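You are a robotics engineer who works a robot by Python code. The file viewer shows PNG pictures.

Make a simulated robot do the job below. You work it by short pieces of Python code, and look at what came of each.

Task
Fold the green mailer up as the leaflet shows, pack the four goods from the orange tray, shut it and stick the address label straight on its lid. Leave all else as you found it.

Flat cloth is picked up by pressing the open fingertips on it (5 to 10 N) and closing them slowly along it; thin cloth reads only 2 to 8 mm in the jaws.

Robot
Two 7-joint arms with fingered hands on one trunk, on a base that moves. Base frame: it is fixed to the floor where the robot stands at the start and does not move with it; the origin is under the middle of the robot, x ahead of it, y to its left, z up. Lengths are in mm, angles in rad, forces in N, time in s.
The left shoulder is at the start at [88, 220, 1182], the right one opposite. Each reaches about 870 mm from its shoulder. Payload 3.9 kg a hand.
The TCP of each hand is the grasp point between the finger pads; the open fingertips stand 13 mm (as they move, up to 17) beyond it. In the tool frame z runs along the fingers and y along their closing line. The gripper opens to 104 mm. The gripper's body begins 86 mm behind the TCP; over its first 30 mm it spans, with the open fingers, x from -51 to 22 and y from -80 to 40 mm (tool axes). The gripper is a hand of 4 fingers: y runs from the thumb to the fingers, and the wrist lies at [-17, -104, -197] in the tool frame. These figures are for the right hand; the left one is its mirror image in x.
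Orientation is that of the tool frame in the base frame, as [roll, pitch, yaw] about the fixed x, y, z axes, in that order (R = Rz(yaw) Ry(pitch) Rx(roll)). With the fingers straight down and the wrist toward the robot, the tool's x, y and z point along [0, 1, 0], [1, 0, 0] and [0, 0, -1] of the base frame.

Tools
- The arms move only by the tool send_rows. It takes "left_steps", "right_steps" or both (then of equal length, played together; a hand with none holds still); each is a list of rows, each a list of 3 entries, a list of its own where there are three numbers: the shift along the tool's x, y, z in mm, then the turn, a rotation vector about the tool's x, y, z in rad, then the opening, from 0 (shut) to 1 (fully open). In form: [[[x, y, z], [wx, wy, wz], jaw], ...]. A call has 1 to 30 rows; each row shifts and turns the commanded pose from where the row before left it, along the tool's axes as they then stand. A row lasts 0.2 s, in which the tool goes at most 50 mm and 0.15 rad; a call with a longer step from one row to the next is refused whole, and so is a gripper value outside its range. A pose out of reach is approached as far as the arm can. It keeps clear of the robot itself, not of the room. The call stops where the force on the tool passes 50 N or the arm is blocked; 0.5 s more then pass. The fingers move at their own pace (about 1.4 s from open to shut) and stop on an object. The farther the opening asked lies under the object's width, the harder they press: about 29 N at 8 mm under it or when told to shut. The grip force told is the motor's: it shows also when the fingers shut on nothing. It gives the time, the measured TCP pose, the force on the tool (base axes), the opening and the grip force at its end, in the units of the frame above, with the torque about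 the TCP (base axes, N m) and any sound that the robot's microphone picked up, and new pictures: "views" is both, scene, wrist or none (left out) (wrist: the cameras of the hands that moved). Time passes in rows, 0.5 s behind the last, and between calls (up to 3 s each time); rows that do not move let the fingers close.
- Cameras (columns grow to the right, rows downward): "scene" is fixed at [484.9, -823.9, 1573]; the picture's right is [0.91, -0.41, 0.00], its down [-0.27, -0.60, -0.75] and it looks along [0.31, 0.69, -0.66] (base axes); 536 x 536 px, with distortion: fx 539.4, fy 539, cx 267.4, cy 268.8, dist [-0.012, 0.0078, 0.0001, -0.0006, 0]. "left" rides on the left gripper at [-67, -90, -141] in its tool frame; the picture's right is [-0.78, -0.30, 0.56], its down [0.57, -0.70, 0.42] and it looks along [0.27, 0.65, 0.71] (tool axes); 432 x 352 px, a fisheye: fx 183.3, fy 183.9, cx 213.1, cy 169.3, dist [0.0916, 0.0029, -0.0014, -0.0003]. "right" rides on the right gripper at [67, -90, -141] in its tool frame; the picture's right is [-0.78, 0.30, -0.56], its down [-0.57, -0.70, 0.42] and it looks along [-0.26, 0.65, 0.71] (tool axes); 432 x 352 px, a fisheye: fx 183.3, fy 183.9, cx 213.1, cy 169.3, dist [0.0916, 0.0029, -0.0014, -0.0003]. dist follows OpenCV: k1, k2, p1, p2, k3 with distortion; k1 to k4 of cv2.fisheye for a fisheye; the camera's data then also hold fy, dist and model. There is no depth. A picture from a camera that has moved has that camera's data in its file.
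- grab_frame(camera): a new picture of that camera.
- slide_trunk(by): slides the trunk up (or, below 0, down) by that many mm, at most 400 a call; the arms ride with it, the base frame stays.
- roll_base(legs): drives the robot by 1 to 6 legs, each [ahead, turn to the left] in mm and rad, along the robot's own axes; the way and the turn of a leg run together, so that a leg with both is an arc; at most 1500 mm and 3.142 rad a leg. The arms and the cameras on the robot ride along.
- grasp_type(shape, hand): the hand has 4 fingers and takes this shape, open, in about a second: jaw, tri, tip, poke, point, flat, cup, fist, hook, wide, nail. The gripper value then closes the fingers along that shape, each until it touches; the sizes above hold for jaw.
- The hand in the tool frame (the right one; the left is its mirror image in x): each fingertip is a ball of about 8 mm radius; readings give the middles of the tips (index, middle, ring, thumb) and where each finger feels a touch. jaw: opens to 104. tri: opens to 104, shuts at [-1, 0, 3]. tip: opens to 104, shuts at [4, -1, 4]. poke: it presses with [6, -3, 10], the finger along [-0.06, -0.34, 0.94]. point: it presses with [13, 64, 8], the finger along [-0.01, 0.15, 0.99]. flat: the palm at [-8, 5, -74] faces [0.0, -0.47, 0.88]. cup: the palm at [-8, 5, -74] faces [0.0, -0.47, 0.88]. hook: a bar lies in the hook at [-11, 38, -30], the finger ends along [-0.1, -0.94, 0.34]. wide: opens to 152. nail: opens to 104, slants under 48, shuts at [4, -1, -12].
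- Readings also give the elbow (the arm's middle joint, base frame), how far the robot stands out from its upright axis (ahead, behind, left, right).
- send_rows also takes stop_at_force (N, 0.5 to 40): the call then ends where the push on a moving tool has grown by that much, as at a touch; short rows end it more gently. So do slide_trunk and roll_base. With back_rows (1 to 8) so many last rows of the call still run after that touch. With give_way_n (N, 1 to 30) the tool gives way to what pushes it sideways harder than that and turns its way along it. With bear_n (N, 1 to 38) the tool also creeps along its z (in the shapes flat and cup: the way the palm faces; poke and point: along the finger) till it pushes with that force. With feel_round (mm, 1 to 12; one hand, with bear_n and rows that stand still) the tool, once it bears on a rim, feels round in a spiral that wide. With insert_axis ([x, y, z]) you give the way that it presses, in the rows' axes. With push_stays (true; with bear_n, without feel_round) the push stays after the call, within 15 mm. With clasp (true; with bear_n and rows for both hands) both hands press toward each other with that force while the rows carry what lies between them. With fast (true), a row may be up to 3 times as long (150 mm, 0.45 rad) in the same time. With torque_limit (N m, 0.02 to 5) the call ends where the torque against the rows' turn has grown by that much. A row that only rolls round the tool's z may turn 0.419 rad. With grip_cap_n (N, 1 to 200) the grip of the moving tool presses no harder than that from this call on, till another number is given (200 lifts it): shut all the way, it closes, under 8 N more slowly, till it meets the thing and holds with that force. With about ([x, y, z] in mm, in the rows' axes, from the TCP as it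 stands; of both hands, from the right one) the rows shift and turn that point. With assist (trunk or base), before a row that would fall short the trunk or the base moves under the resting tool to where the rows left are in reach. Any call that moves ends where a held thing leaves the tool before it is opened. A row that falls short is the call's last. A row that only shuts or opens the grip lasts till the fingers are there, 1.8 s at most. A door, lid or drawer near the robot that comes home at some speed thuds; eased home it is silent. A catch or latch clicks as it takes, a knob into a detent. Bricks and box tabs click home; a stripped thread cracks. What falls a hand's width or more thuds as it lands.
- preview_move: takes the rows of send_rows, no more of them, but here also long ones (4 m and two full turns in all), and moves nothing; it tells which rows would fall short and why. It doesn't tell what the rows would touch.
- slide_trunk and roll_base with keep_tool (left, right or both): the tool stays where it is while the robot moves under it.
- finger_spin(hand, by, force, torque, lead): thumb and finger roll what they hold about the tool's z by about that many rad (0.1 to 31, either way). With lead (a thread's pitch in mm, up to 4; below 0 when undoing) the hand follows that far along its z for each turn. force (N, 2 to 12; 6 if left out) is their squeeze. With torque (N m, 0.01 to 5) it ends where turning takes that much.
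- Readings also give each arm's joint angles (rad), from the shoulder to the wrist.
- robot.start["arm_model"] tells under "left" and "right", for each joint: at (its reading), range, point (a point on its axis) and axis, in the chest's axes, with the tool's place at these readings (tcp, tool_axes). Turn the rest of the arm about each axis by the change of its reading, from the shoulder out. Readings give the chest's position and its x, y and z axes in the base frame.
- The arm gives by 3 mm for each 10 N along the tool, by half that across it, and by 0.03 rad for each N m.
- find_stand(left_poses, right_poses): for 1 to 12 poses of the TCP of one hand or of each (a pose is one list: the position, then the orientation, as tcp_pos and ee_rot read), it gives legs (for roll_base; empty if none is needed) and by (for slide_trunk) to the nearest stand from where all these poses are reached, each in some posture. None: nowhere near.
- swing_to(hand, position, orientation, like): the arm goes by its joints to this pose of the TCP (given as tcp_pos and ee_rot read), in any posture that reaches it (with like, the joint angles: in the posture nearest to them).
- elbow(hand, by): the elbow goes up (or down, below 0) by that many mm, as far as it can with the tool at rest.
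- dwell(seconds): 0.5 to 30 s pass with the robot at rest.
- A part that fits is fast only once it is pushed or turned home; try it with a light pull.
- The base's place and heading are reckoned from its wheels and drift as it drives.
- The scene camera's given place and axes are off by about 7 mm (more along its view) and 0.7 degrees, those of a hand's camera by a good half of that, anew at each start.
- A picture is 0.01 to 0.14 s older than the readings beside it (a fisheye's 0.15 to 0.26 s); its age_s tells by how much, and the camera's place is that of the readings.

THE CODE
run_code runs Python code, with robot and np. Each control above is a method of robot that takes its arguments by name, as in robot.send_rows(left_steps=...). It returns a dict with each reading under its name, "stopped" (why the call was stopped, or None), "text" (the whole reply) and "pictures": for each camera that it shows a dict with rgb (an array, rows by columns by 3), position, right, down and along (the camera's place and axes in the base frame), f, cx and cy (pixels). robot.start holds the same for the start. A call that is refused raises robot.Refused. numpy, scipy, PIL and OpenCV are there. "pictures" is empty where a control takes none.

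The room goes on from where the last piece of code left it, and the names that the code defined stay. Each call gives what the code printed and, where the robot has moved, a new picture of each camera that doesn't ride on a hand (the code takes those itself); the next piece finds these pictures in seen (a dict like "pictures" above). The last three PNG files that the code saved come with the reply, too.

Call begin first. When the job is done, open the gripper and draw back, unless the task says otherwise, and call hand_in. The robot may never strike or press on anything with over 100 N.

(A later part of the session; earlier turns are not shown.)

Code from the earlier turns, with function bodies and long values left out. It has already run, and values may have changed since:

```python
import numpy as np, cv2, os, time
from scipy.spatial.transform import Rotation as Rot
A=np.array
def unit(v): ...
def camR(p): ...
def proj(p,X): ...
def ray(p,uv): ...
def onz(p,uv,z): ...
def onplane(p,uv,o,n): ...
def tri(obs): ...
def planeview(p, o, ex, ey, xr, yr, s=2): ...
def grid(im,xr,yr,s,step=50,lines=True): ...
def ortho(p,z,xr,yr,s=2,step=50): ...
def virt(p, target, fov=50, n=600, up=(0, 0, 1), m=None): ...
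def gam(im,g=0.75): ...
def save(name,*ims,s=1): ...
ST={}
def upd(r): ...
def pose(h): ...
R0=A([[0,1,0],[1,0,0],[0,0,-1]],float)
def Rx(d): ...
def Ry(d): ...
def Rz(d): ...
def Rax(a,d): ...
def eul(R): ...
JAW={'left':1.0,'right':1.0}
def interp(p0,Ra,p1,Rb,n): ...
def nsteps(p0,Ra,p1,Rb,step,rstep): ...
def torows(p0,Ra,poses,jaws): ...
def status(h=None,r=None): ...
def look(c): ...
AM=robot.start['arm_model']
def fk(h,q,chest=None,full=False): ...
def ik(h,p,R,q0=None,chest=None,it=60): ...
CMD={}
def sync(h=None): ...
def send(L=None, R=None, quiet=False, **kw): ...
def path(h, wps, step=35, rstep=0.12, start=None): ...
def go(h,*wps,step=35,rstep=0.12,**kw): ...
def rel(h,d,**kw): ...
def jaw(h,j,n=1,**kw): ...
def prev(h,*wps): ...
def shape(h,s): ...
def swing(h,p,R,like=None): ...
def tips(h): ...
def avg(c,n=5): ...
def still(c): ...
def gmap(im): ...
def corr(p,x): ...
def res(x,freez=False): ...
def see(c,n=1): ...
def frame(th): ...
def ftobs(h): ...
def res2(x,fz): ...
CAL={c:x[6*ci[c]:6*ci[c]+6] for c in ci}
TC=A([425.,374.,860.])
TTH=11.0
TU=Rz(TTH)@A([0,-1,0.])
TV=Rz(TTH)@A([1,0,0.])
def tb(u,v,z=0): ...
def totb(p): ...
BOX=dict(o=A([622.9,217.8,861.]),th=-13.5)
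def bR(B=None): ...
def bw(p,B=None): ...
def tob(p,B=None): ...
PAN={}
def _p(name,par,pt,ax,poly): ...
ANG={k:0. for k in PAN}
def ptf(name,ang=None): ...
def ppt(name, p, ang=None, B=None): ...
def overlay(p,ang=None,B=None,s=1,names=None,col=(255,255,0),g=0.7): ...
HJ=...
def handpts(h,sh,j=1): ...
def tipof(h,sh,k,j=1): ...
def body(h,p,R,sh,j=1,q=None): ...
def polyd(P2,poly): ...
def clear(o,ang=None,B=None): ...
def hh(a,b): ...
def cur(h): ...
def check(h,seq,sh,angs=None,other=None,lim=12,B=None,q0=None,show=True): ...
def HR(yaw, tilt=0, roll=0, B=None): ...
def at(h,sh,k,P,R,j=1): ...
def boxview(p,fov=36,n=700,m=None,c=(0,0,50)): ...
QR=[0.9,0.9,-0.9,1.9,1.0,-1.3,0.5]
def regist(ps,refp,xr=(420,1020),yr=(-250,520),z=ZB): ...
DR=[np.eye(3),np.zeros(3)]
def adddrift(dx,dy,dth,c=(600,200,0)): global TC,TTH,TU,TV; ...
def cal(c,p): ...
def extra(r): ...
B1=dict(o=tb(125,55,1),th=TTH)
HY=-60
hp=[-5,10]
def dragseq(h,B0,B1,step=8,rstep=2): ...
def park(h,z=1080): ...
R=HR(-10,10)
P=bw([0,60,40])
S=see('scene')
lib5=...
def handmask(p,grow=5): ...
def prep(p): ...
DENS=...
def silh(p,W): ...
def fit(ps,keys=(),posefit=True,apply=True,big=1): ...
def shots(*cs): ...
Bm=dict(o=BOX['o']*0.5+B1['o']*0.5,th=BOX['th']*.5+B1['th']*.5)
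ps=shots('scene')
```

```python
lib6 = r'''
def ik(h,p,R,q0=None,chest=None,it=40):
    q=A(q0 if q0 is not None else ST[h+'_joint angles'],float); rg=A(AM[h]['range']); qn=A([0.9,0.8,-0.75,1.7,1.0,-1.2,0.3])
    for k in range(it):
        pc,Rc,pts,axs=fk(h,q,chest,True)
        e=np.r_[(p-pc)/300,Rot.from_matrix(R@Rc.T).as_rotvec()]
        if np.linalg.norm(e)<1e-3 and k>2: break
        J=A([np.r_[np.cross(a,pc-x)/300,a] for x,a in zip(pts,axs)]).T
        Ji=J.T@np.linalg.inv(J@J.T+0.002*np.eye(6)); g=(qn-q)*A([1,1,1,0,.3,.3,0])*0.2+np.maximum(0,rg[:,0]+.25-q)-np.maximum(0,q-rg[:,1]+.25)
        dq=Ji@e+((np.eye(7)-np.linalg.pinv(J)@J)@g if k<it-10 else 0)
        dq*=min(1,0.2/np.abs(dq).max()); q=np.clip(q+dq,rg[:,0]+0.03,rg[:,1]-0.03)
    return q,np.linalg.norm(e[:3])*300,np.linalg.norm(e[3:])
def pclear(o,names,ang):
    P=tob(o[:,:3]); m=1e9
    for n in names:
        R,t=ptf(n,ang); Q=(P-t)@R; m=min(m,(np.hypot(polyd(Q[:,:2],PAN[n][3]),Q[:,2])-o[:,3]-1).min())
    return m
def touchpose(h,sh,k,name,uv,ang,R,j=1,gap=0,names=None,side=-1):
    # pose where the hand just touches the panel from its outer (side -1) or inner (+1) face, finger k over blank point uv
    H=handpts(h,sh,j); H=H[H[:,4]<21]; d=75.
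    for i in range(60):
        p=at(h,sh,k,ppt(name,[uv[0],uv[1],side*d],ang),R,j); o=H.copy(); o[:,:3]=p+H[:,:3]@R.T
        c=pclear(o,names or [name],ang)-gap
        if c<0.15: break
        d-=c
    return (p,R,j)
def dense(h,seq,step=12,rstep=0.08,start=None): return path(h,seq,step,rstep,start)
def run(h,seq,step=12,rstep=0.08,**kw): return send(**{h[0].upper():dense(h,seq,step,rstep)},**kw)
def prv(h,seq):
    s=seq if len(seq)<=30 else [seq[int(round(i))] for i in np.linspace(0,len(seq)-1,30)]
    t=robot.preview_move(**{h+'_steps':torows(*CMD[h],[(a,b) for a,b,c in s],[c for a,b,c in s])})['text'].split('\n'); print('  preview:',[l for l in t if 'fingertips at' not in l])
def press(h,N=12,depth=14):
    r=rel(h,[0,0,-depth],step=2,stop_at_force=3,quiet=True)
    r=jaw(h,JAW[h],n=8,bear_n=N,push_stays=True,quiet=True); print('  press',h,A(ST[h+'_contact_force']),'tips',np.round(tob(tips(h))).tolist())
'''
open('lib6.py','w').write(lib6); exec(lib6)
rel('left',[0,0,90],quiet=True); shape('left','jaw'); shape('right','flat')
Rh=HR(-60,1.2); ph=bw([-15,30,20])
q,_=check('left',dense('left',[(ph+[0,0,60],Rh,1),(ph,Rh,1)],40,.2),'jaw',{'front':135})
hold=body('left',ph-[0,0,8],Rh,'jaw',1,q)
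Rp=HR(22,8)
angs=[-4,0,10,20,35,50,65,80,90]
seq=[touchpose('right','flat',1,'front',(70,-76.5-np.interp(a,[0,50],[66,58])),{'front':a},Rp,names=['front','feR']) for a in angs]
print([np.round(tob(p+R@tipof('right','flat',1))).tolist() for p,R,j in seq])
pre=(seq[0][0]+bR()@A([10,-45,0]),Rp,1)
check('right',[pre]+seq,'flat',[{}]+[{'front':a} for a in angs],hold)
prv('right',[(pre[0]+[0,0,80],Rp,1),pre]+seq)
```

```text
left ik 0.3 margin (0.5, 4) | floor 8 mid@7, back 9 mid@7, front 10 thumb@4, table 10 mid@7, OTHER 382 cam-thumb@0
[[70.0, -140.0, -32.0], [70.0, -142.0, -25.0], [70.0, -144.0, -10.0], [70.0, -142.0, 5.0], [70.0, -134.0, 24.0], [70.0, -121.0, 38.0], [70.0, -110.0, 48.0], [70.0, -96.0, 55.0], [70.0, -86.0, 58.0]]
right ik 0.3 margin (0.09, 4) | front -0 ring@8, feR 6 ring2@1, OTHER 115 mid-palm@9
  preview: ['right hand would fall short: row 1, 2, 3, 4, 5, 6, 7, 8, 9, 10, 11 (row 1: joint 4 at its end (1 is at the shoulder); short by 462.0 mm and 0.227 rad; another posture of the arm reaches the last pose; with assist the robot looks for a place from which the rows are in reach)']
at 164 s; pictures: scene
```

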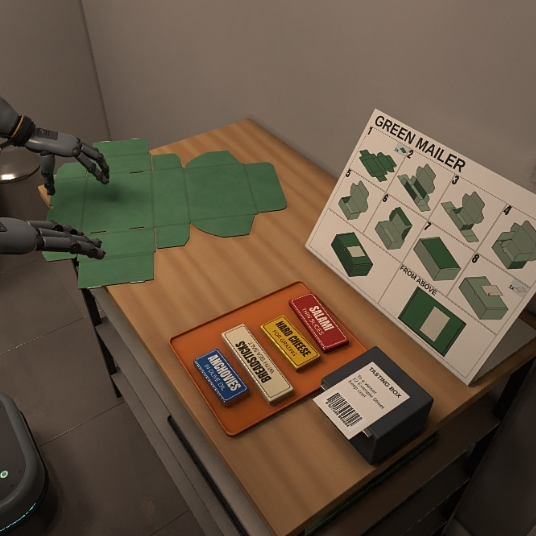

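```python
status()
r=upd(robot.slide_trunk(by=70)); sync(); print(ST['chest position'])
qr,_=check('right',[(pre[0]+[0,0,130],Rp,1),pre],'flat',{},hold,q0=QR); print(np.round(qr,2).tolist())
q1=ik('right',pre[0]+[0,0,130],Rp,qr)[0]
swing('right',pre[0]+[0,0,130],Rp,q1); status('right')
prv('right',[pre]+seq)
```

```text
L [513.2 249.5 921.6] F [ 0.4  0.6 -0.1] open 96.8 grip 0.0 q [0.5, 0.42, -0.75, 2.06, 0.2, -1.38, 0.67]
R [ 401.5 -229.6 1077.8] F [ 0.2 -0.5 -0.4] open 95.9 grip 0.0 q [-0.5, 0.98, 1.06, 2.43, 1.51, -1.63, 0.11]
[-27.4, 142.1, 1240.6]
right ik 0.2 margin (0.08, 6) | OTHER 148 thumb-arm@0
[0.43, 0.61, -1.67, 2.1, -0.41, -1.62, 1.82]
Traceback (most recent call last):
  File "code22", line 6, in <module>
    swing('right',pre[0]+[0,0,130],Rp,q1); status('right')
    ~~~~~^^^^^^^^^^^^^^^^^^^^^^^^^^^^^^^^
Refused: it found no way there; nothing moved
at 167 s; pictures: scene
```

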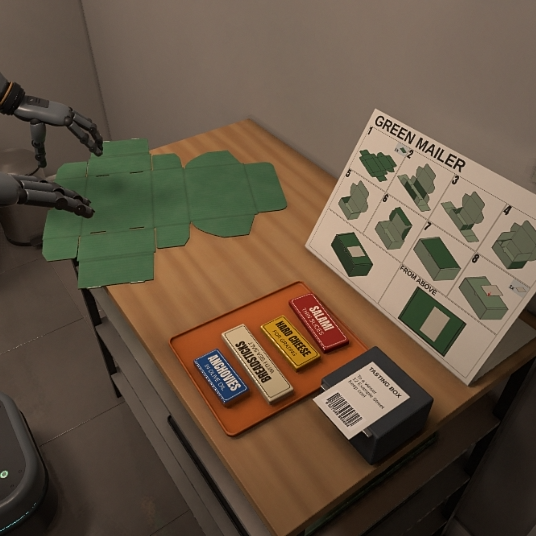

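```python
swing('right',[520,-80,1080],Rz(45)@R0,QR); status('right')
Rp=HR(55,5)
angs=[-4,0,10,20,35,50,65,80,90]
def frontseq(angs): return [touchpose('right','flat',2,'front',(55,-76.5-np.interp(a,[0,50],[66,58])),{'front':a},Rp,names=['front','feR']) for a in angs]
seq=frontseq(angs)
print([np.round(tob(p+R@tipof('right','flat',2))).tolist() for p,R,j in seq])
pre=(seq[0][0]+bR()@A([10,-45,0]),Rp,1)
full=[(pre[0]+[0,0,100],Rp,1),pre]+seq
qr,_=check('right',full,'flat',[{},{}]+[{'front':a} for a in angs],hold,lim=20)
prv('right',full)
```

```text
R [ 519.6  -80.5 1080.7] F [-0.5  0.2  0.5] open 95.9 grip 0.0 q [-0.04, 1.37, 0.23, 2.22, 1.51, -1.2, 0.01]
[[55.0, -140.0, -44.0], [55.0, -142.0, -35.0], [55.0, -145.0, -16.0], [55.0, -143.0, -0.0], [55.0, -136.0, 20.0], [55.0, -123.0, 36.0], [55.0, -109.0, 49.0], [55.0, -96.0, 56.0], [55.0, -86.0, 58.0]]
right ik 0.3 margin (0.04, 4) | front -0 ring@8, table 9 ring@2, feR 19 ring2@2, OTHER 110 mid-thumb2@10
  preview: ["right hand would fall short: row 1, 2, 3, 4, 5, 6, 7, 8, 9, 10, 11 (row 1: the arm would meet the robot's body; short by 223.0 mm and 0.052 rad; another posture of the arm reaches the last pose; with assist the robot looks for a place from which the rows are in reach)"]
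at 172 s; pictures: scene
```

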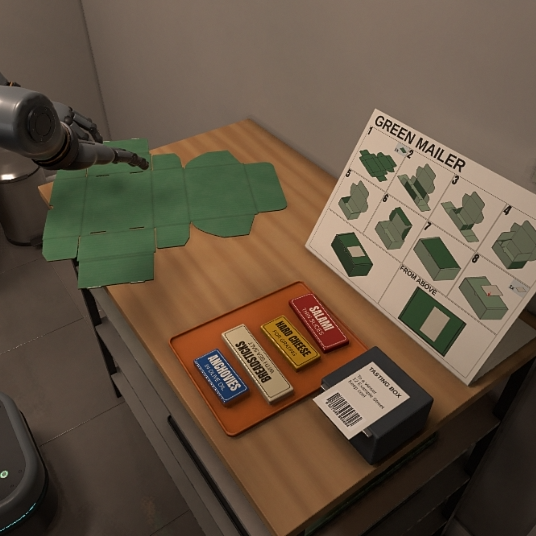

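```python
def manifold(h,p,R,q0=None,n=14):
    q=ik(h,p,R,q0)[0]; rg=A(AM[h]['range']); out=[]
    for sg in(-1,1):
        x=q.copy(); d0=None; lst=[]
        for k in range(n):
            pc,Rc,pts,axs=fk(h,x,None,True); J=A([np.r_[np.cross(a,pc-y)/300,a] for y,a in zip(pts,axs)]).T
            d=np.linalg.svd(J)[2][-1]
            d*=np.sign(d@d0) if d0 is not None else sg*np.sign(d[0]); d0=d; x=x+0.35*d
            for _ in range(4):
                pc,Rc,pts,axs=fk(h,x,None,True); J=A([np.r_[np.cross(a,pc-y)/300,a] for y,a in zip(pts,axs)]).T
                x=x+np.linalg.pinv(J)@np.r_[(p-pc)/300,Rot.from_matrix(R@Rc.T).as_rotvec()]
            if (x<rg[:,0]).any() or (x>rg[:,1]).any(): break
            lst.append((x.copy(),pts[3]))
        out=lst[::-1]+[(q,fk(h,q,None,True)[2][3])] if sg<0 else out+lst
    return out
print(ST['right_elbow'],ST['chest position'])
for x,e in manifold('right',*pose('right')): print(np.round(x,2).tolist(),e)
print()
for x,e in manifold('right',pre[0],Rp,QR): print(np.round(x,2).tolist(),e)
print(pre[0], fk('right',x,None,True)[2][5])
```

```text
[162.5, -336.1, 1188.9] [-27.4, 142.7, 1242.7]
[-1.0, 1.87, 0.97, 2.15, 1.84, -0.74, -0.05] [ 151.1 -328.  1336.3]
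[-0.75, 1.85, 0.73, 2.16, 1.83, -0.76, -0.04] [ 151.2 -330.6 1329.2]
[-0.5, 1.81, 0.51, 2.18, 1.8, -0.8, -0.03] [ 151.5 -334.7 1316.1]
[-0.29, 1.72, 0.33, 2.2, 1.73, -0.88, -0.01] [ 152.5 -340.6 1289.1]
[-0.13, 1.54, 0.24, 2.21, 1.61, -1.04, 0.01] [ 156.5 -343.6 1238.5]
[-0.02, 1.32, 0.22, 2.22, 1.48, -1.24, 0.01] [ 165.4 -333.4 1176.1]
[0.07, 1.09, 0.23, 2.22, 1.35, -1.45, -0.02] [ 178.5 -307.1 1116.8]
[0.15, 0.86, 0.26, 2.22, 1.21, -1.65, -0.08] [ 194.9 -266.6 1066.9]
[0.24, 0.64, 0.3, 2.21, 1.05, -1.83, -0.15] [ 213.1 -215.6 1030.3]
[0.33, 0.44, 0.35, 2.2, 0.88, -1.99, -0.26] [ 231.8 -159.2 1009.1]

[-0.89, -0.33, -0.7, 2.14, -0.23, -0.86, -0.57] [-111.8   34.8 1044.4]
[-0.76, -0.13, -0.72, 2.15, -0.26, -0.87, -0.32] [-100.4  -21.9 1016.8]
[-0.64, 0.06, -0.76, 2.15, -0.28, -0.88, -0.06] [-75.3 -78.1 996.8]
[-0.51, 0.25, -0.83, 2.15, -0.3, -0.89, 0.19] [ -38.1 -130.3  985.9]
[-0.38, 0.43, -0.92, 2.16, -0.32, -0.91, 0.44] [   8.8 -174.8  984.6]
[-0.22, 0.59, -1.03, 2.17, -0.33, -0.93, 0.68] [  62.  -208.9  992.5]
[-0.04, 0.73, -1.17, 2.17, -0.34, -0.95, 0.91] [ 117.2 -231.  1008.3]
[0.15, 0.83, -1.34, 2.18, -0.34, -0.97, 1.12] [ 170.9 -241.  1029.9]
[0.36, 0.89, -1.52, 2.18, -0.34, -1.0, 1.32] [ 220.7 -240.1 1055.3]
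[0.57, 0.92, -1.71, 2.19, -0.34, -1.02, 1.51] [ 265.7 -229.7 1083.3]
[0.79, 0.91, -1.91, 2.19, -0.33, -1.04, 1.7] [ 306.  -210.4 1113.5]
[1.0, 0.86, -2.1, 2.18, -0.32, -1.07, 1.89] [ 340.9 -181.9 1145.7]
[1.21, 0.77, -2.28, 2.18, -0.3, -1.09, 2.09] [ 369.2 -143.5 1179.8]
[1.39, 0.65, -2.43, 2.18, -0.27, -1.11, 2.3] [ 387.9  -95.4 1214.4]
[1.56, 0.49, -2.56, 2.18, -0.23, -1.12, 2.52] [ 393.9  -39.1 1247.4]
[301.7 190.4 792.2] [222.6  97.1 978.9]
at 172 s; pictures: none, as the robot has not moved
```

```python
def prv(h,seq,step=45,rstep=0.2):
    s=path(h,seq,step,rstep)
    if len(s)>30: s=path(h,seq,step*3,rstep*2)
    s=s if len(s)<=30 else [s[int(round(i))] for i in np.linspace(0,len(s)-1,30)]
    t=robot.preview_move(**{h+'_steps':torows(*CMD[h],[(a,b) for a,b,c in s],[c for a,b,c in s])})['text'].split('\n'); print('  preview',len(s),[l[:230] for l in t if 'fingertips at' not in l]); return 'every row' in t[0]
for wp in ([[400,0,930],[330,120,870]],[[420,60,950],[340,150,880]],[[380,170,900],[315,185,850]]):
    s=[(A(w,float),Rp,1) for w in wp]+[pre]
    check('right',dense('right',s,30,.2),'flat',{},hold,lim=30); prv('right',s+seq)
```

```text
right ik 67.3 margin (0.03, 4) | front 1 ring@14, feR 6 ring@13, OTHER 178 mid-idx2@9
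  preview 22 ['right hand would fall short: row 8, 9, 10, 11, 12 (row 8: joint 1, 2 at its end (1 is at the shoulder); short by 20.0 mm and 0.0 rad; another posture of the arm reaches the last pose; with assist the robot looks for a place from w']
right ik 51.1 margin (0.03, 4) | front -2 ring@14, feR 22 ring2@14, OTHER 133 mid-palm@7
  preview 22 ['every row is in reach']
right ik 32.2 margin (0.03, 4) | front 12 ring@14, OTHER 111 mid-palm@8
  preview 22 ['every row is in reach']
at 175 s; pictures: scene
```

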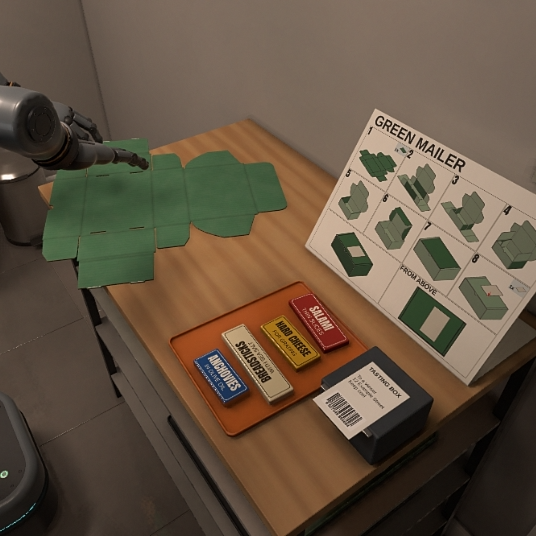

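```python
go('left',(ph+[0,0,70],Rh,1),(ph,Rh,1),quiet=True); press('left',12); status('left')
run('right',[(A(w,float),Rp,1) for w in [[380,170,900],[308,187,850]]]+[pre],step=25); status('right')
ps=shots(); fit(ps[:1])
def show(ps,name='a',fov=34,c=(0,30,50),**kw):
    ims=[]
    for p in ps:
        if p['model']=='radial': ims.append(overlay(boxview(p,fov,640,528,c),**kw))
        else: ims.append(overlay(p,s=1.5,**kw)[:,30:-30])
    save(name,*ims)
show(ps)
```

```text
STOP: stopped in row 6 (left hand): the force on the tool changed by as much as was asked; the commanded pose now lies on the row's line, as far along as the tool got
  press left [-3.2  3.  13.1] tips [[43.0, 51.0, 12.0], [32.0, 71.0, 12.0], [19.0, 92.0, 16.0], [-68.0, 1.0, 10.0]]
L [622.3 249.5 874. ] F [-3.2  3.  13.1] open 104.2 grip 0.1 q [1.0, 0.25, -0.72, 0.91, 1.36, -1.15, -0.96]
  >> left_still pressing with: 12 | left_touch: [-, [9.0, 62.4, 12.2], -, [-3.7, -63.9, 9.2]]
R [302.5 191.6 792.9] F [-0.3  0.  -0.1] open 95.9 grip 0.0 q [-0.28, 0.54, -0.98, 2.17, -0.31, -0.93, 0.58]
fit: table uv [164.4 132.9] th -24.4 {}
at 190 s; pictures: scene, a.png
```

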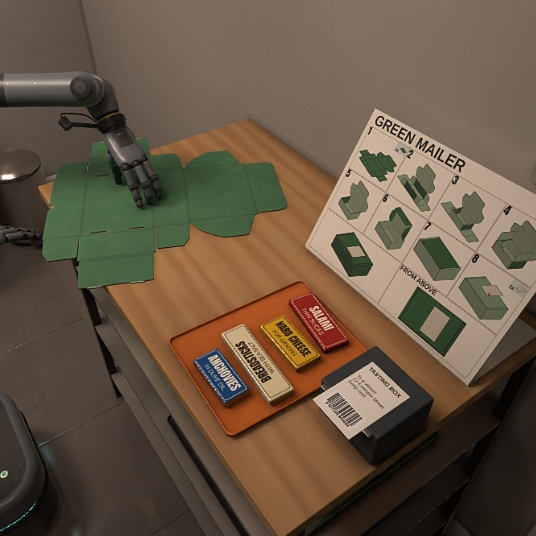

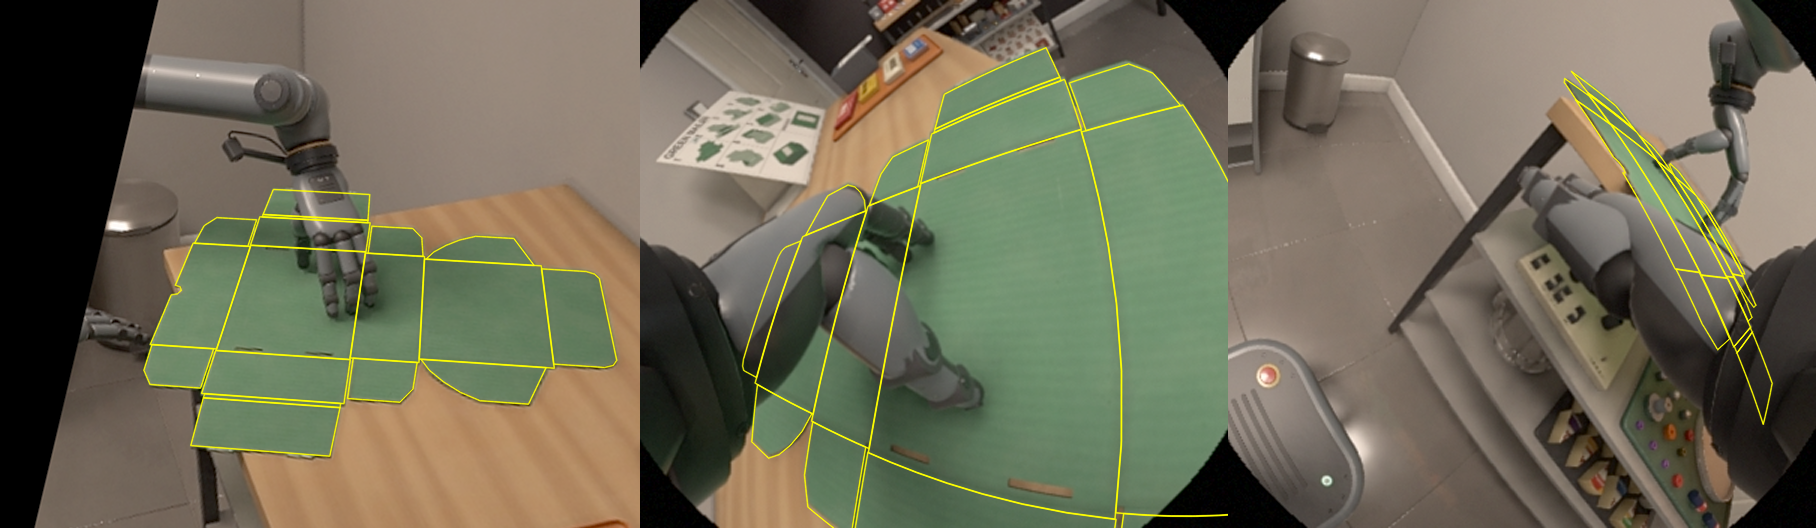

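```python
def extra(r):
    ls=[l for l in r['text'].split('\n') if l.strip() and not l.startswith(('t:','trunk travel','robot x','stands out','chest ','stopped in')) and 'allow a turn' not in l and not any(k in l.split(':')[0] for k in('tcp_pos','ee_rot','contact_force','wrist_torque','opening','grip_force','shape','fingertips','joint angles','elbow','still pressing'))]
    ls=[l for l in ls if 'touch' not in l or l.split('_')[0] in MOVING]
    if ls: print('  >>',' | '.join(ls))
MOVING=['right']
def Fb(h): return A(ST[h+'_contact_force'])@bR()
for a,s in zip(angs,seq):
    r=run('right',[s],step=6,stop_at_force=12); print(a,'F',Fb('right'),Fb('left'))
    if r['stopped']: break
ANG['front']=a
ps=shots(); fit(ps,['front']); show(ps)
```

```text
-4 F [ 0.4 -0.2 -0.1] [-2.7 -2.  12. ]
  >> right_touch: [-, -, [-43.4, 70.0, -57.9], -]
0 F [ 0.6 -0.7 -1.5] [-2.7 -1.2 11.7]
  >> right_touch: [-, -, [-41.9, 76.5, -53.0], -]
10 F [ 0.9 -2.7 -3.2] [-1.8 -0.4 11.9]
  >> right_touch: [-, -, [-41.9, 78.5, -43.3], -]
20 F [-0.5 -2.5 -1.6] [-1.6  0.1 12.7]
  >> right_touch: [-, -, [-43.0, 86.9, -49.1], -]
35 F [ 0.5 -2.2 -2.9] [-0.1  0.8 12.7]
  >> right_touch: [-, -, [-43.2, 86.6, -41.5], -]
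50 F [-1.2 -1.2 -2.1] [ 0.   0.8 10.9]
  >> right_touch: [-, -, [-43.0, 101.3, -19.6], -]
65 F [-0.  -4.7 -2.1] [ 0.4  1.  11.2]
  >> right_touch: [-, -, [-43.5, 106.9, -23.9], -]
80 F [ 0.9 -3.7 -1.5] [ 0.7  1.9 10.6]
  >> right_touch: [-, -, [-43.4, 106.1, -23.8], -]
90 F [-0.4 -3.6 -1.6] [ 0.1  2.1 12.8]
fit: table uv [170.  135.4] th -22.8 {'front': 90.0}
at 206 s; pictures: scene, a.png
```

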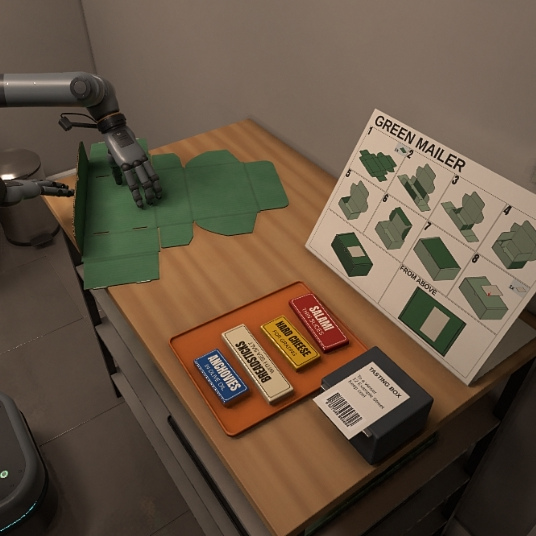

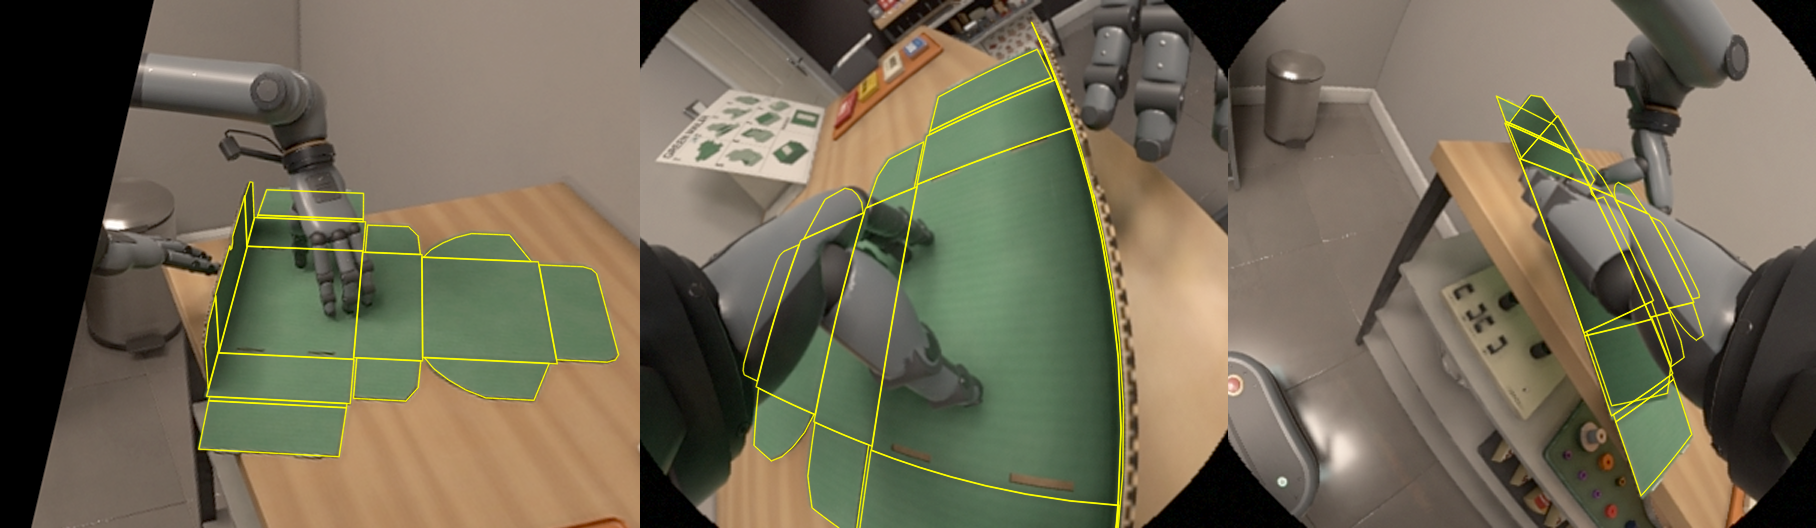

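```python
angs=[80,65,50,40]
run('right',frontseq(angs),step=8,quiet=True); print(Fb('right'),ST.get('right_touch'))
ANG['front']=65
ps=shots(); fit(ps,['front']); 
robot.dwell(seconds=8); ps=shots(); fit(ps,['front']); show(ps)
```

```text
[ 0.9 -0.4  0.2] [None, None, [-43.4, 106.1, -23.8], None]
fit: table uv [169.4 135. ] th -22.8 {'front': 65.5}
fit: table uv [169.4 135. ] th -22.8 {'front': 65.5}
at 222 s; pictures: scene, a.png
```

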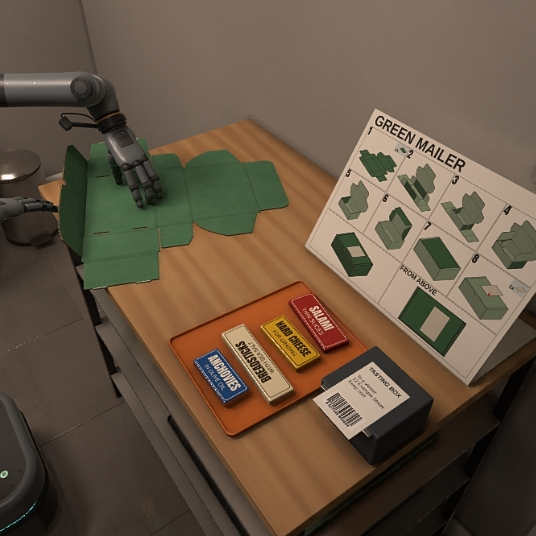

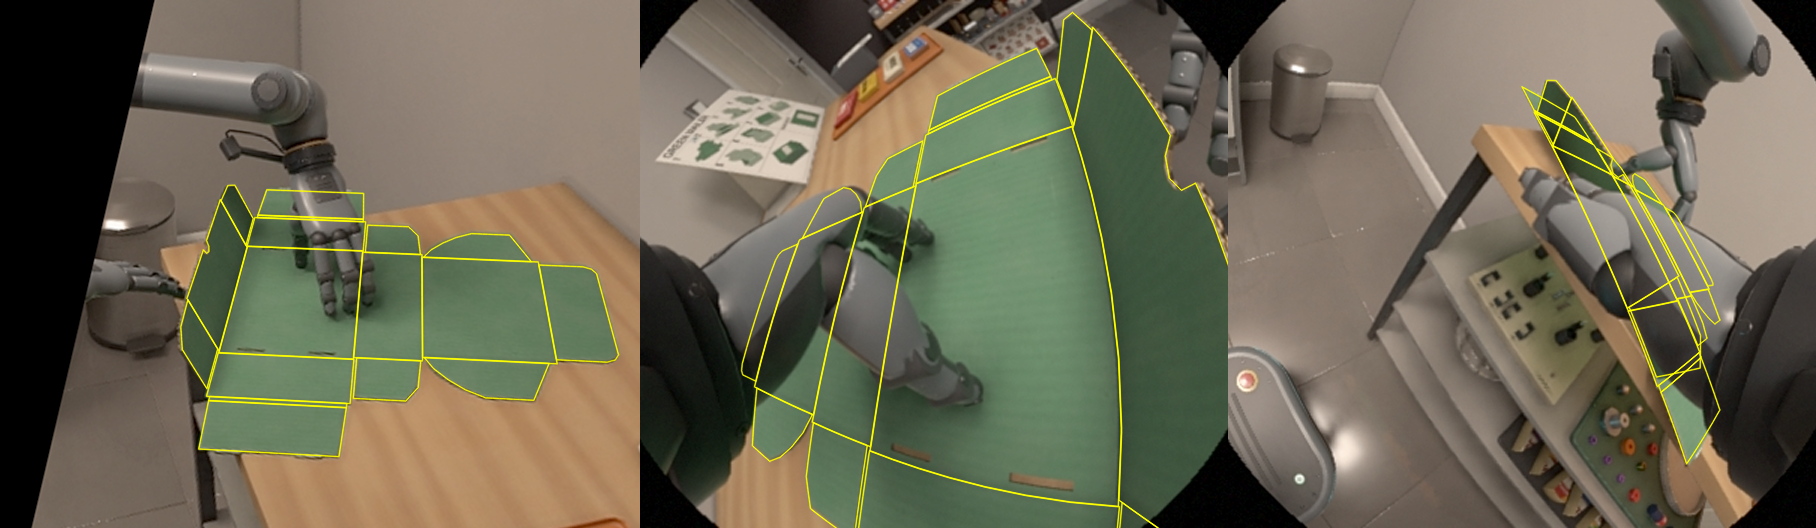

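```python
def upd(r):
    if 'left_tcp_pos' in r: ST.pop('left_touch',None); ST.pop('right_touch',None)
    for k,v in r.items():
        if k not in('pictures','text'): ST[k]=v
    return r
angs=[60,75,90,100,108,116]
s=frontseq(angs); check('right',s,'flat',[{'front':a} for a in angs])
run('right',s,step=6,quiet=True); print(Fb('right')); ANG['front']=114
ps=shots('scene','left'); fit(ps,['front'])
run('right',frontseq([105,90,75,65]),step=8,quiet=True); ANG['front']=90
ps=shots(); fit(ps,['front']); show(ps[:2])
```

```text
right ik 0.3 margin (0.15, 4) | front -0 ring@1, OTHER 85 ring-idx2@5
[ 0.2 -1.9  0.5]
fit: table uv [168.6 135.7] th -22.8 {'front': 114.0}
fit: table uv [169.1 128.4] th -22.1 {'front': 90.0}
at 234 s; pictures: scene, a.png
```

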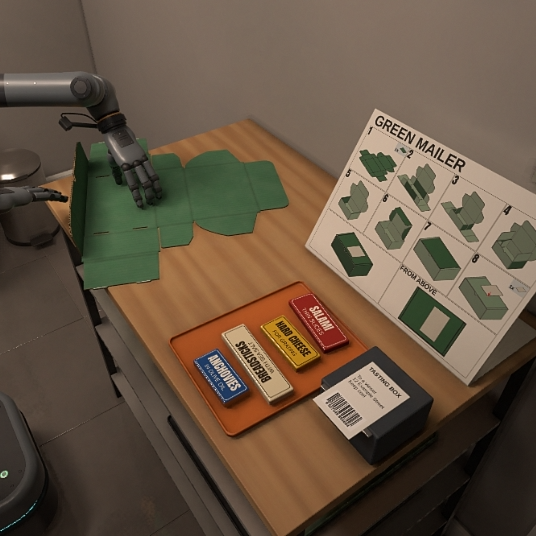

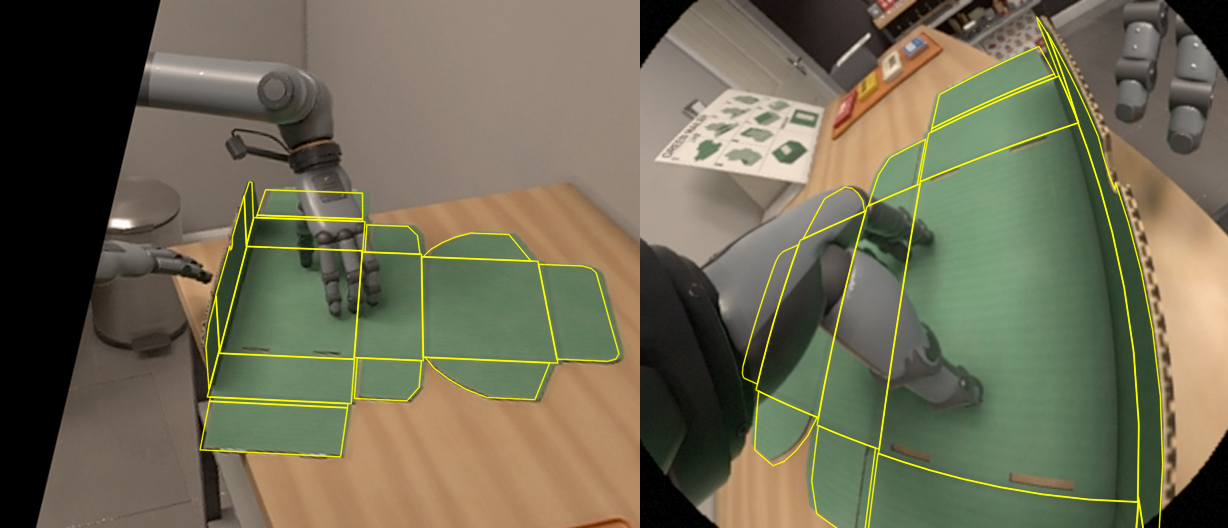

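```python
lib7 = r'''
def fit(ps,keys=(),posefit=True,apply=True,big=1,quiet=False):
    keys=list(keys); nk=len(keys)
    def un(x):
        B=dict(BOX)
        if posefit: B=dict(o=BOX['o']+[x[nk],x[nk+1],0],th=BOX['th']+x[nk+2]/3)
        return B,{k:ANG[k]+v for k,v in zip(keys,x)}
    wts=[(np.linalg.norm(p['position']-BOX['o'])/p['f'])**2 for p in ps]
    def cost(x):
        B,a=un(x); W=[ppt(n,DENS[n],a,B) for n in PAN]
        return -sum(w*cv2.mean(p['w3'],silh(p,W))[0]*cv2.countNonZero(p['_m']) for p,w in zip(ps,wts))
    n=nk+3*posefit; x=np.zeros(n); c=cost(x)
    dirs=list(np.eye(n)); rng=np.random.default_rng(0)
    for st,m in [(8*big,nk),(3,nk),(6*big,n),(3,n),(1.5,n),(0.7,n)]:
        for it in range(8):
            imp=False
            for d in dirs[:m]+([unit(rng.normal(size=n))*1.4 for _ in range(n)] if m==n and n>1 else []):
                for sg in(1,-1):
                    k=0
                    while k<6:
                        y=x+sg*st*d; cy=cost(y)
                        if cy<c-1e-9: x,c,imp=y,cy,True; k+=1
                        else: break
                    if k: break
            if not imp: break
    B,a=un(x)
    if apply: BOX.update(B); ANG.update(a)
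    if not quiet: print('fit: table uv',totb(B['o'])[:2],'th',round(B['th']-TTH,1),{k:round(float(v),1) for k,v in a.items()})
    return B,a
def silh(p,W):
    m=np.zeros(p['w3'].shape,np.uint8); uv=np.round(np.clip((proj(p,np.vstack(W))+0.5)*3-0.5,-8000,8000)*8).astype(np.int32); i=0
    for Q in W: cv2.fillPoly(m,[uv[i:i+len(Q)]],1,cv2.LINE_8,3); i+=len(Q)
    p['_m']=m; return m
def setbox(u,v,th): BOX.update(o=tb(u,v,1.5),th=TTH+th)
'''
open('lib7.py','w').write(lib7); exec(lib7)
setbox(168.6,135.7,-22.8); t=time.time()
fit(ps,['front']); print(time.time()-t); show(ps[:2])
```

```text
fit: table uv [169.8 134.7] th -22.6 {'front': 85.0}
1.0591402053833008
at 234 s; pictures: a.png
```

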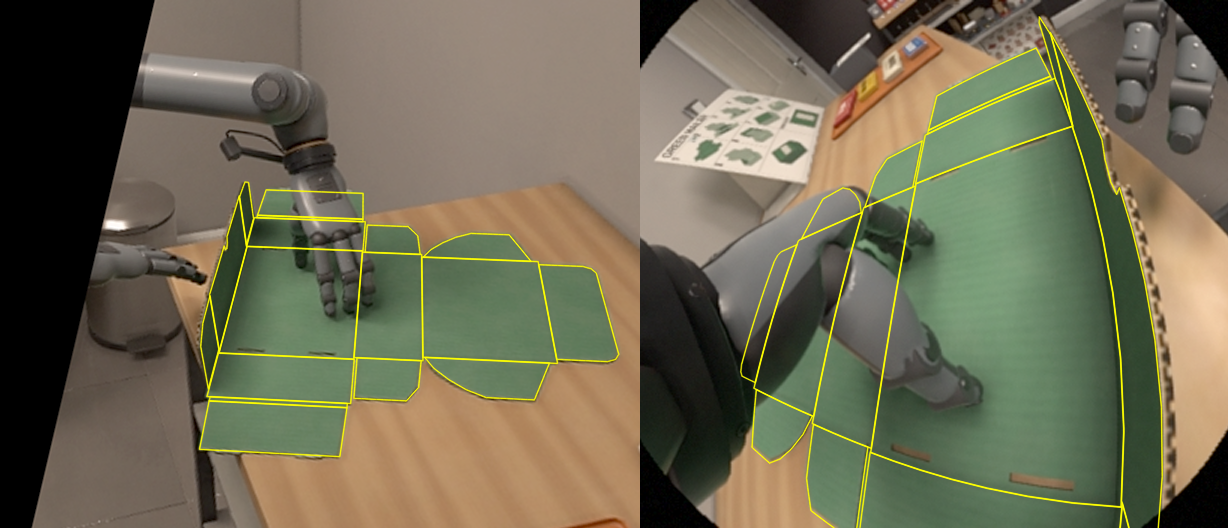

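```python
angs=[75,90,100,108,116,124]
s=frontseq(angs); check('right',s,'flat',[{'front':a} for a in angs])
run('right',s,step=6,quiet=True); print(Fb('right')); ANG['front']=118
ps0=shots('scene','left'); fit(ps0,['front'],False); show(ps0,'b')
run('right',frontseq([105,90,75,65]),step=8,quiet=True); ANG['front']=90
ps=shots(); fit(ps,['front']); show(ps[:2])
```

```text
right ik 0.3 margin (0.15, 4) | front -0 ring@3, OTHER 78 ring-idx2@5
[-0.5 -2.9  0.1]
fit: table uv [169.8 134.7] th -22.6 {'front': 120.2}
fit: table uv [170.3 136.6] th -22.8 {'front': 92.1}
at 244 s; pictures: scene, b.png, a.png
```

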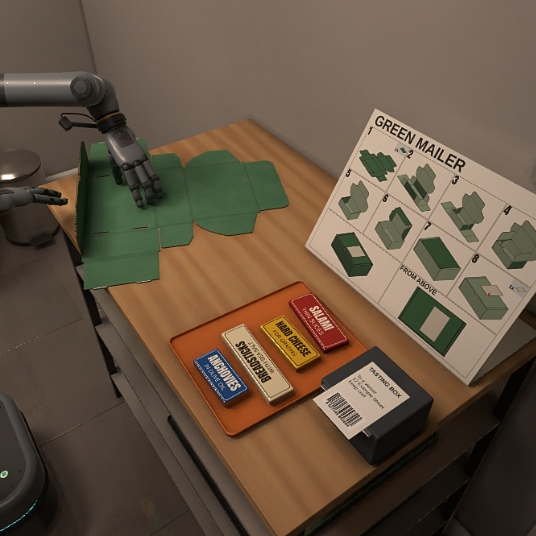

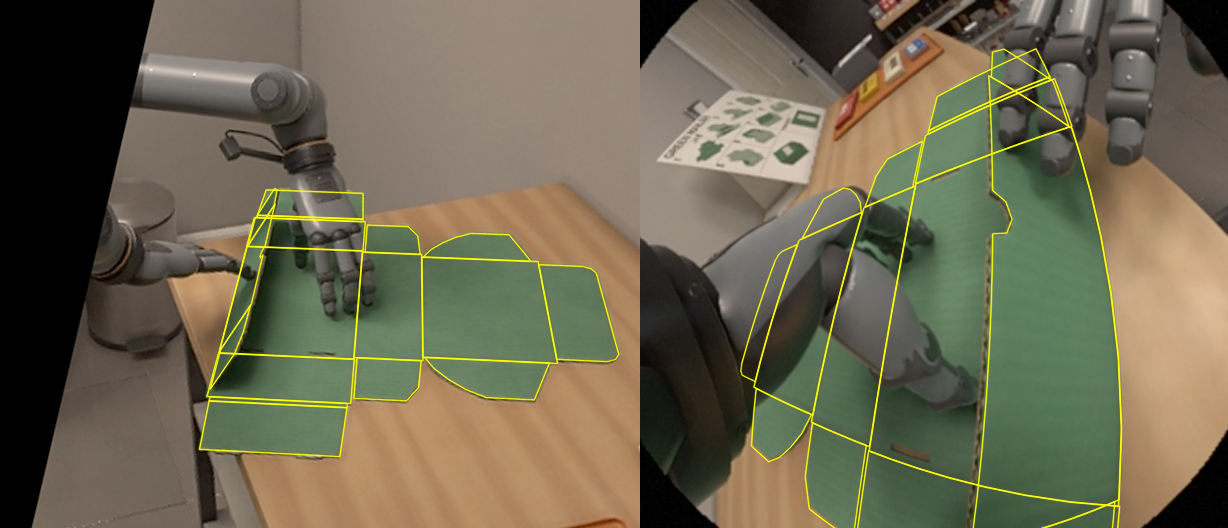

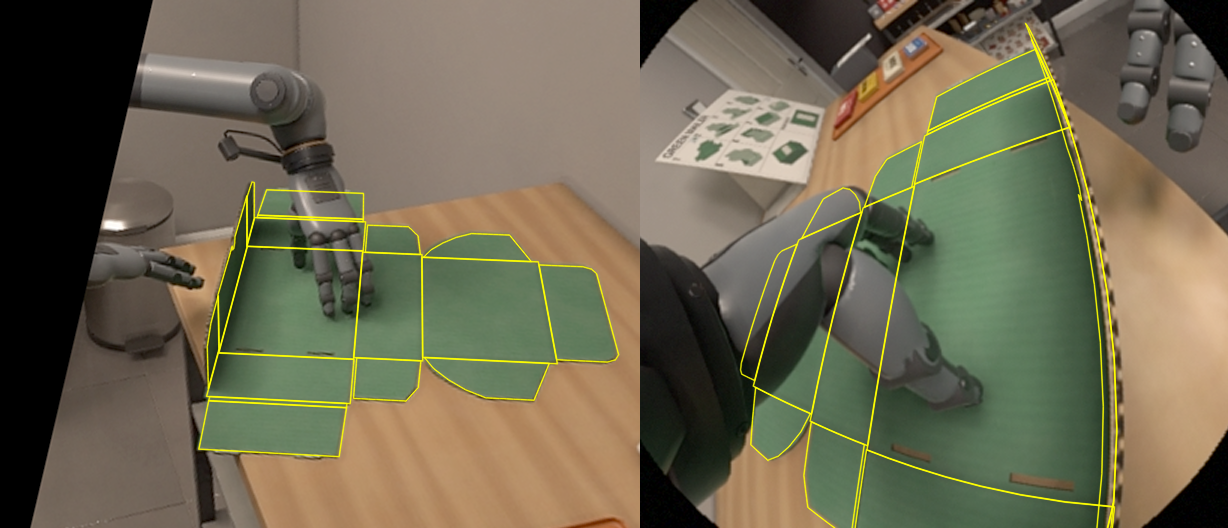

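```python
ANG['front']=91
sync('left'); rel('left',[0,0,130],quiet=True); go('left',([560,560,1050],Rz(-35)@R0),quiet=True)
go('right',([400,140,900],),([470,100,1000],),quiet=True); shape('right','jaw')
Rg=HR(0); pg=bw([35,-76.5,50])
prv('right',[(pg+[0,0,70],Rg,.45),(pg,Rg,.45)])
go('right',(pg+[0,0,70],Rg,.45),quiet=True); jaw('right',.45,quiet=True)
go('right',(pg,Rg,.45),step=10,stop_at_force=6)
r=jaw('right',0.0,grip_cap_n=15); status('right'); print(tob(tips('right')))
ps=shots('scene','right'); fit(ps,['front']); show(ps)
```

```text
preview 7 ['every row is in reach']
  >> left_mean force: [0.1, 0.02, -0.04] | right_mean force: [-0.06, -0.01, 0.01] | right_touch: [[7.0, 3.8, 4.6], [-11.4, 4.4, 2.2], [-31.0, 4.2, 0.2], [0.0, 1.0, 0.6]]
R [510.1 217.6 909.6] F [ 0.4 -0.3  0.5] open 4.6 grip 14.9 q [0.48, 0.26, -0.85, 1.8, -0.11, -1.74, 1.32]
[[ 27.5 -66.7  43.7]
 [ 47.4 -65.2  46.9]
 [ 66.1 -66.3  48.2]
 [ 35.3 -81.9  45.9]]
fit: table uv [176.3 138.4] th -20.7 {'front': 89.3}
at 264 s; pictures: scene, a.png
```

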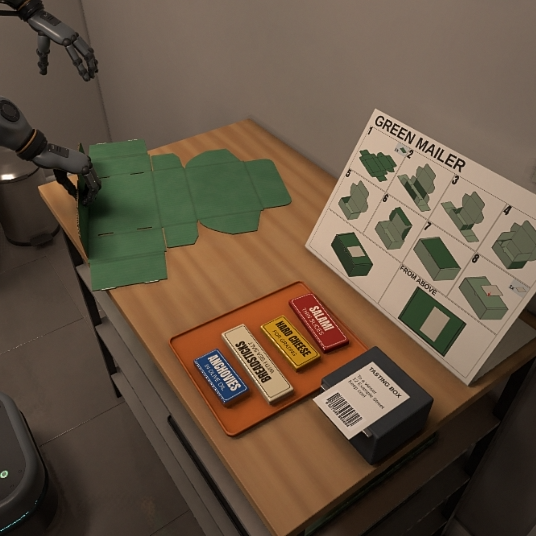

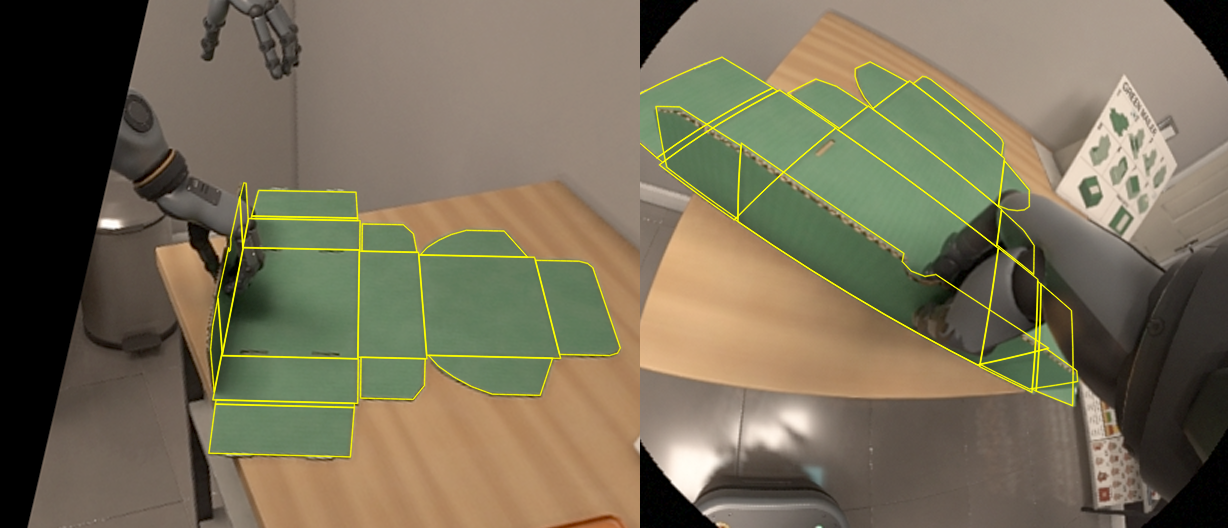

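```python
def BT(u,v,th): return dict(o=tb(u,v,1.5),th=TTH+th)
B1=BT(182,130,2); s=dragseq('right',BOX,B1,6,1.5)
r=send(R=s); BOX.update(B1); ps=shots('scene','right'); fit(ps,['front']); status('right')
B1=BT(190,120,25); s=dragseq('right',BOX,B1,6,1.5)
r=send(R=s); BOX.update(B1); ps=shots('scene','right'); fit(ps,['front']); status('right'); show(ps)
```

```text
>> right_touch: [[7.7, 4.0, 3.5], -, -, [0.3, -0.2, 1.9]]
fit: table uv [191.  133.4] th -5.2 {'front': 87.9}
R [515.6 178.4 909.5] F [-0.2 -0.1  0. ] open 3.3 grip 15.4 q [0.38, 0.48, -0.78, 1.99, 0.09, -1.49, 0.97]
  >> right_touch: [[8.0, 5.2, 3.6], [-9.7, 1.5, 2.4], -, [-0.1, -1.0, 3.2]]
fit: table uv [193.9 120.7] th 22.6 {'front': 99.9}
R [531.3 143.1 910.9] F [0.3 0.2 0. ] open 2.2 grip 14.9 q [0.37, 0.74, -0.66, 2.04, 0.57, -1.18, 0.43]
at 278 s; pictures: scene, a.png
```

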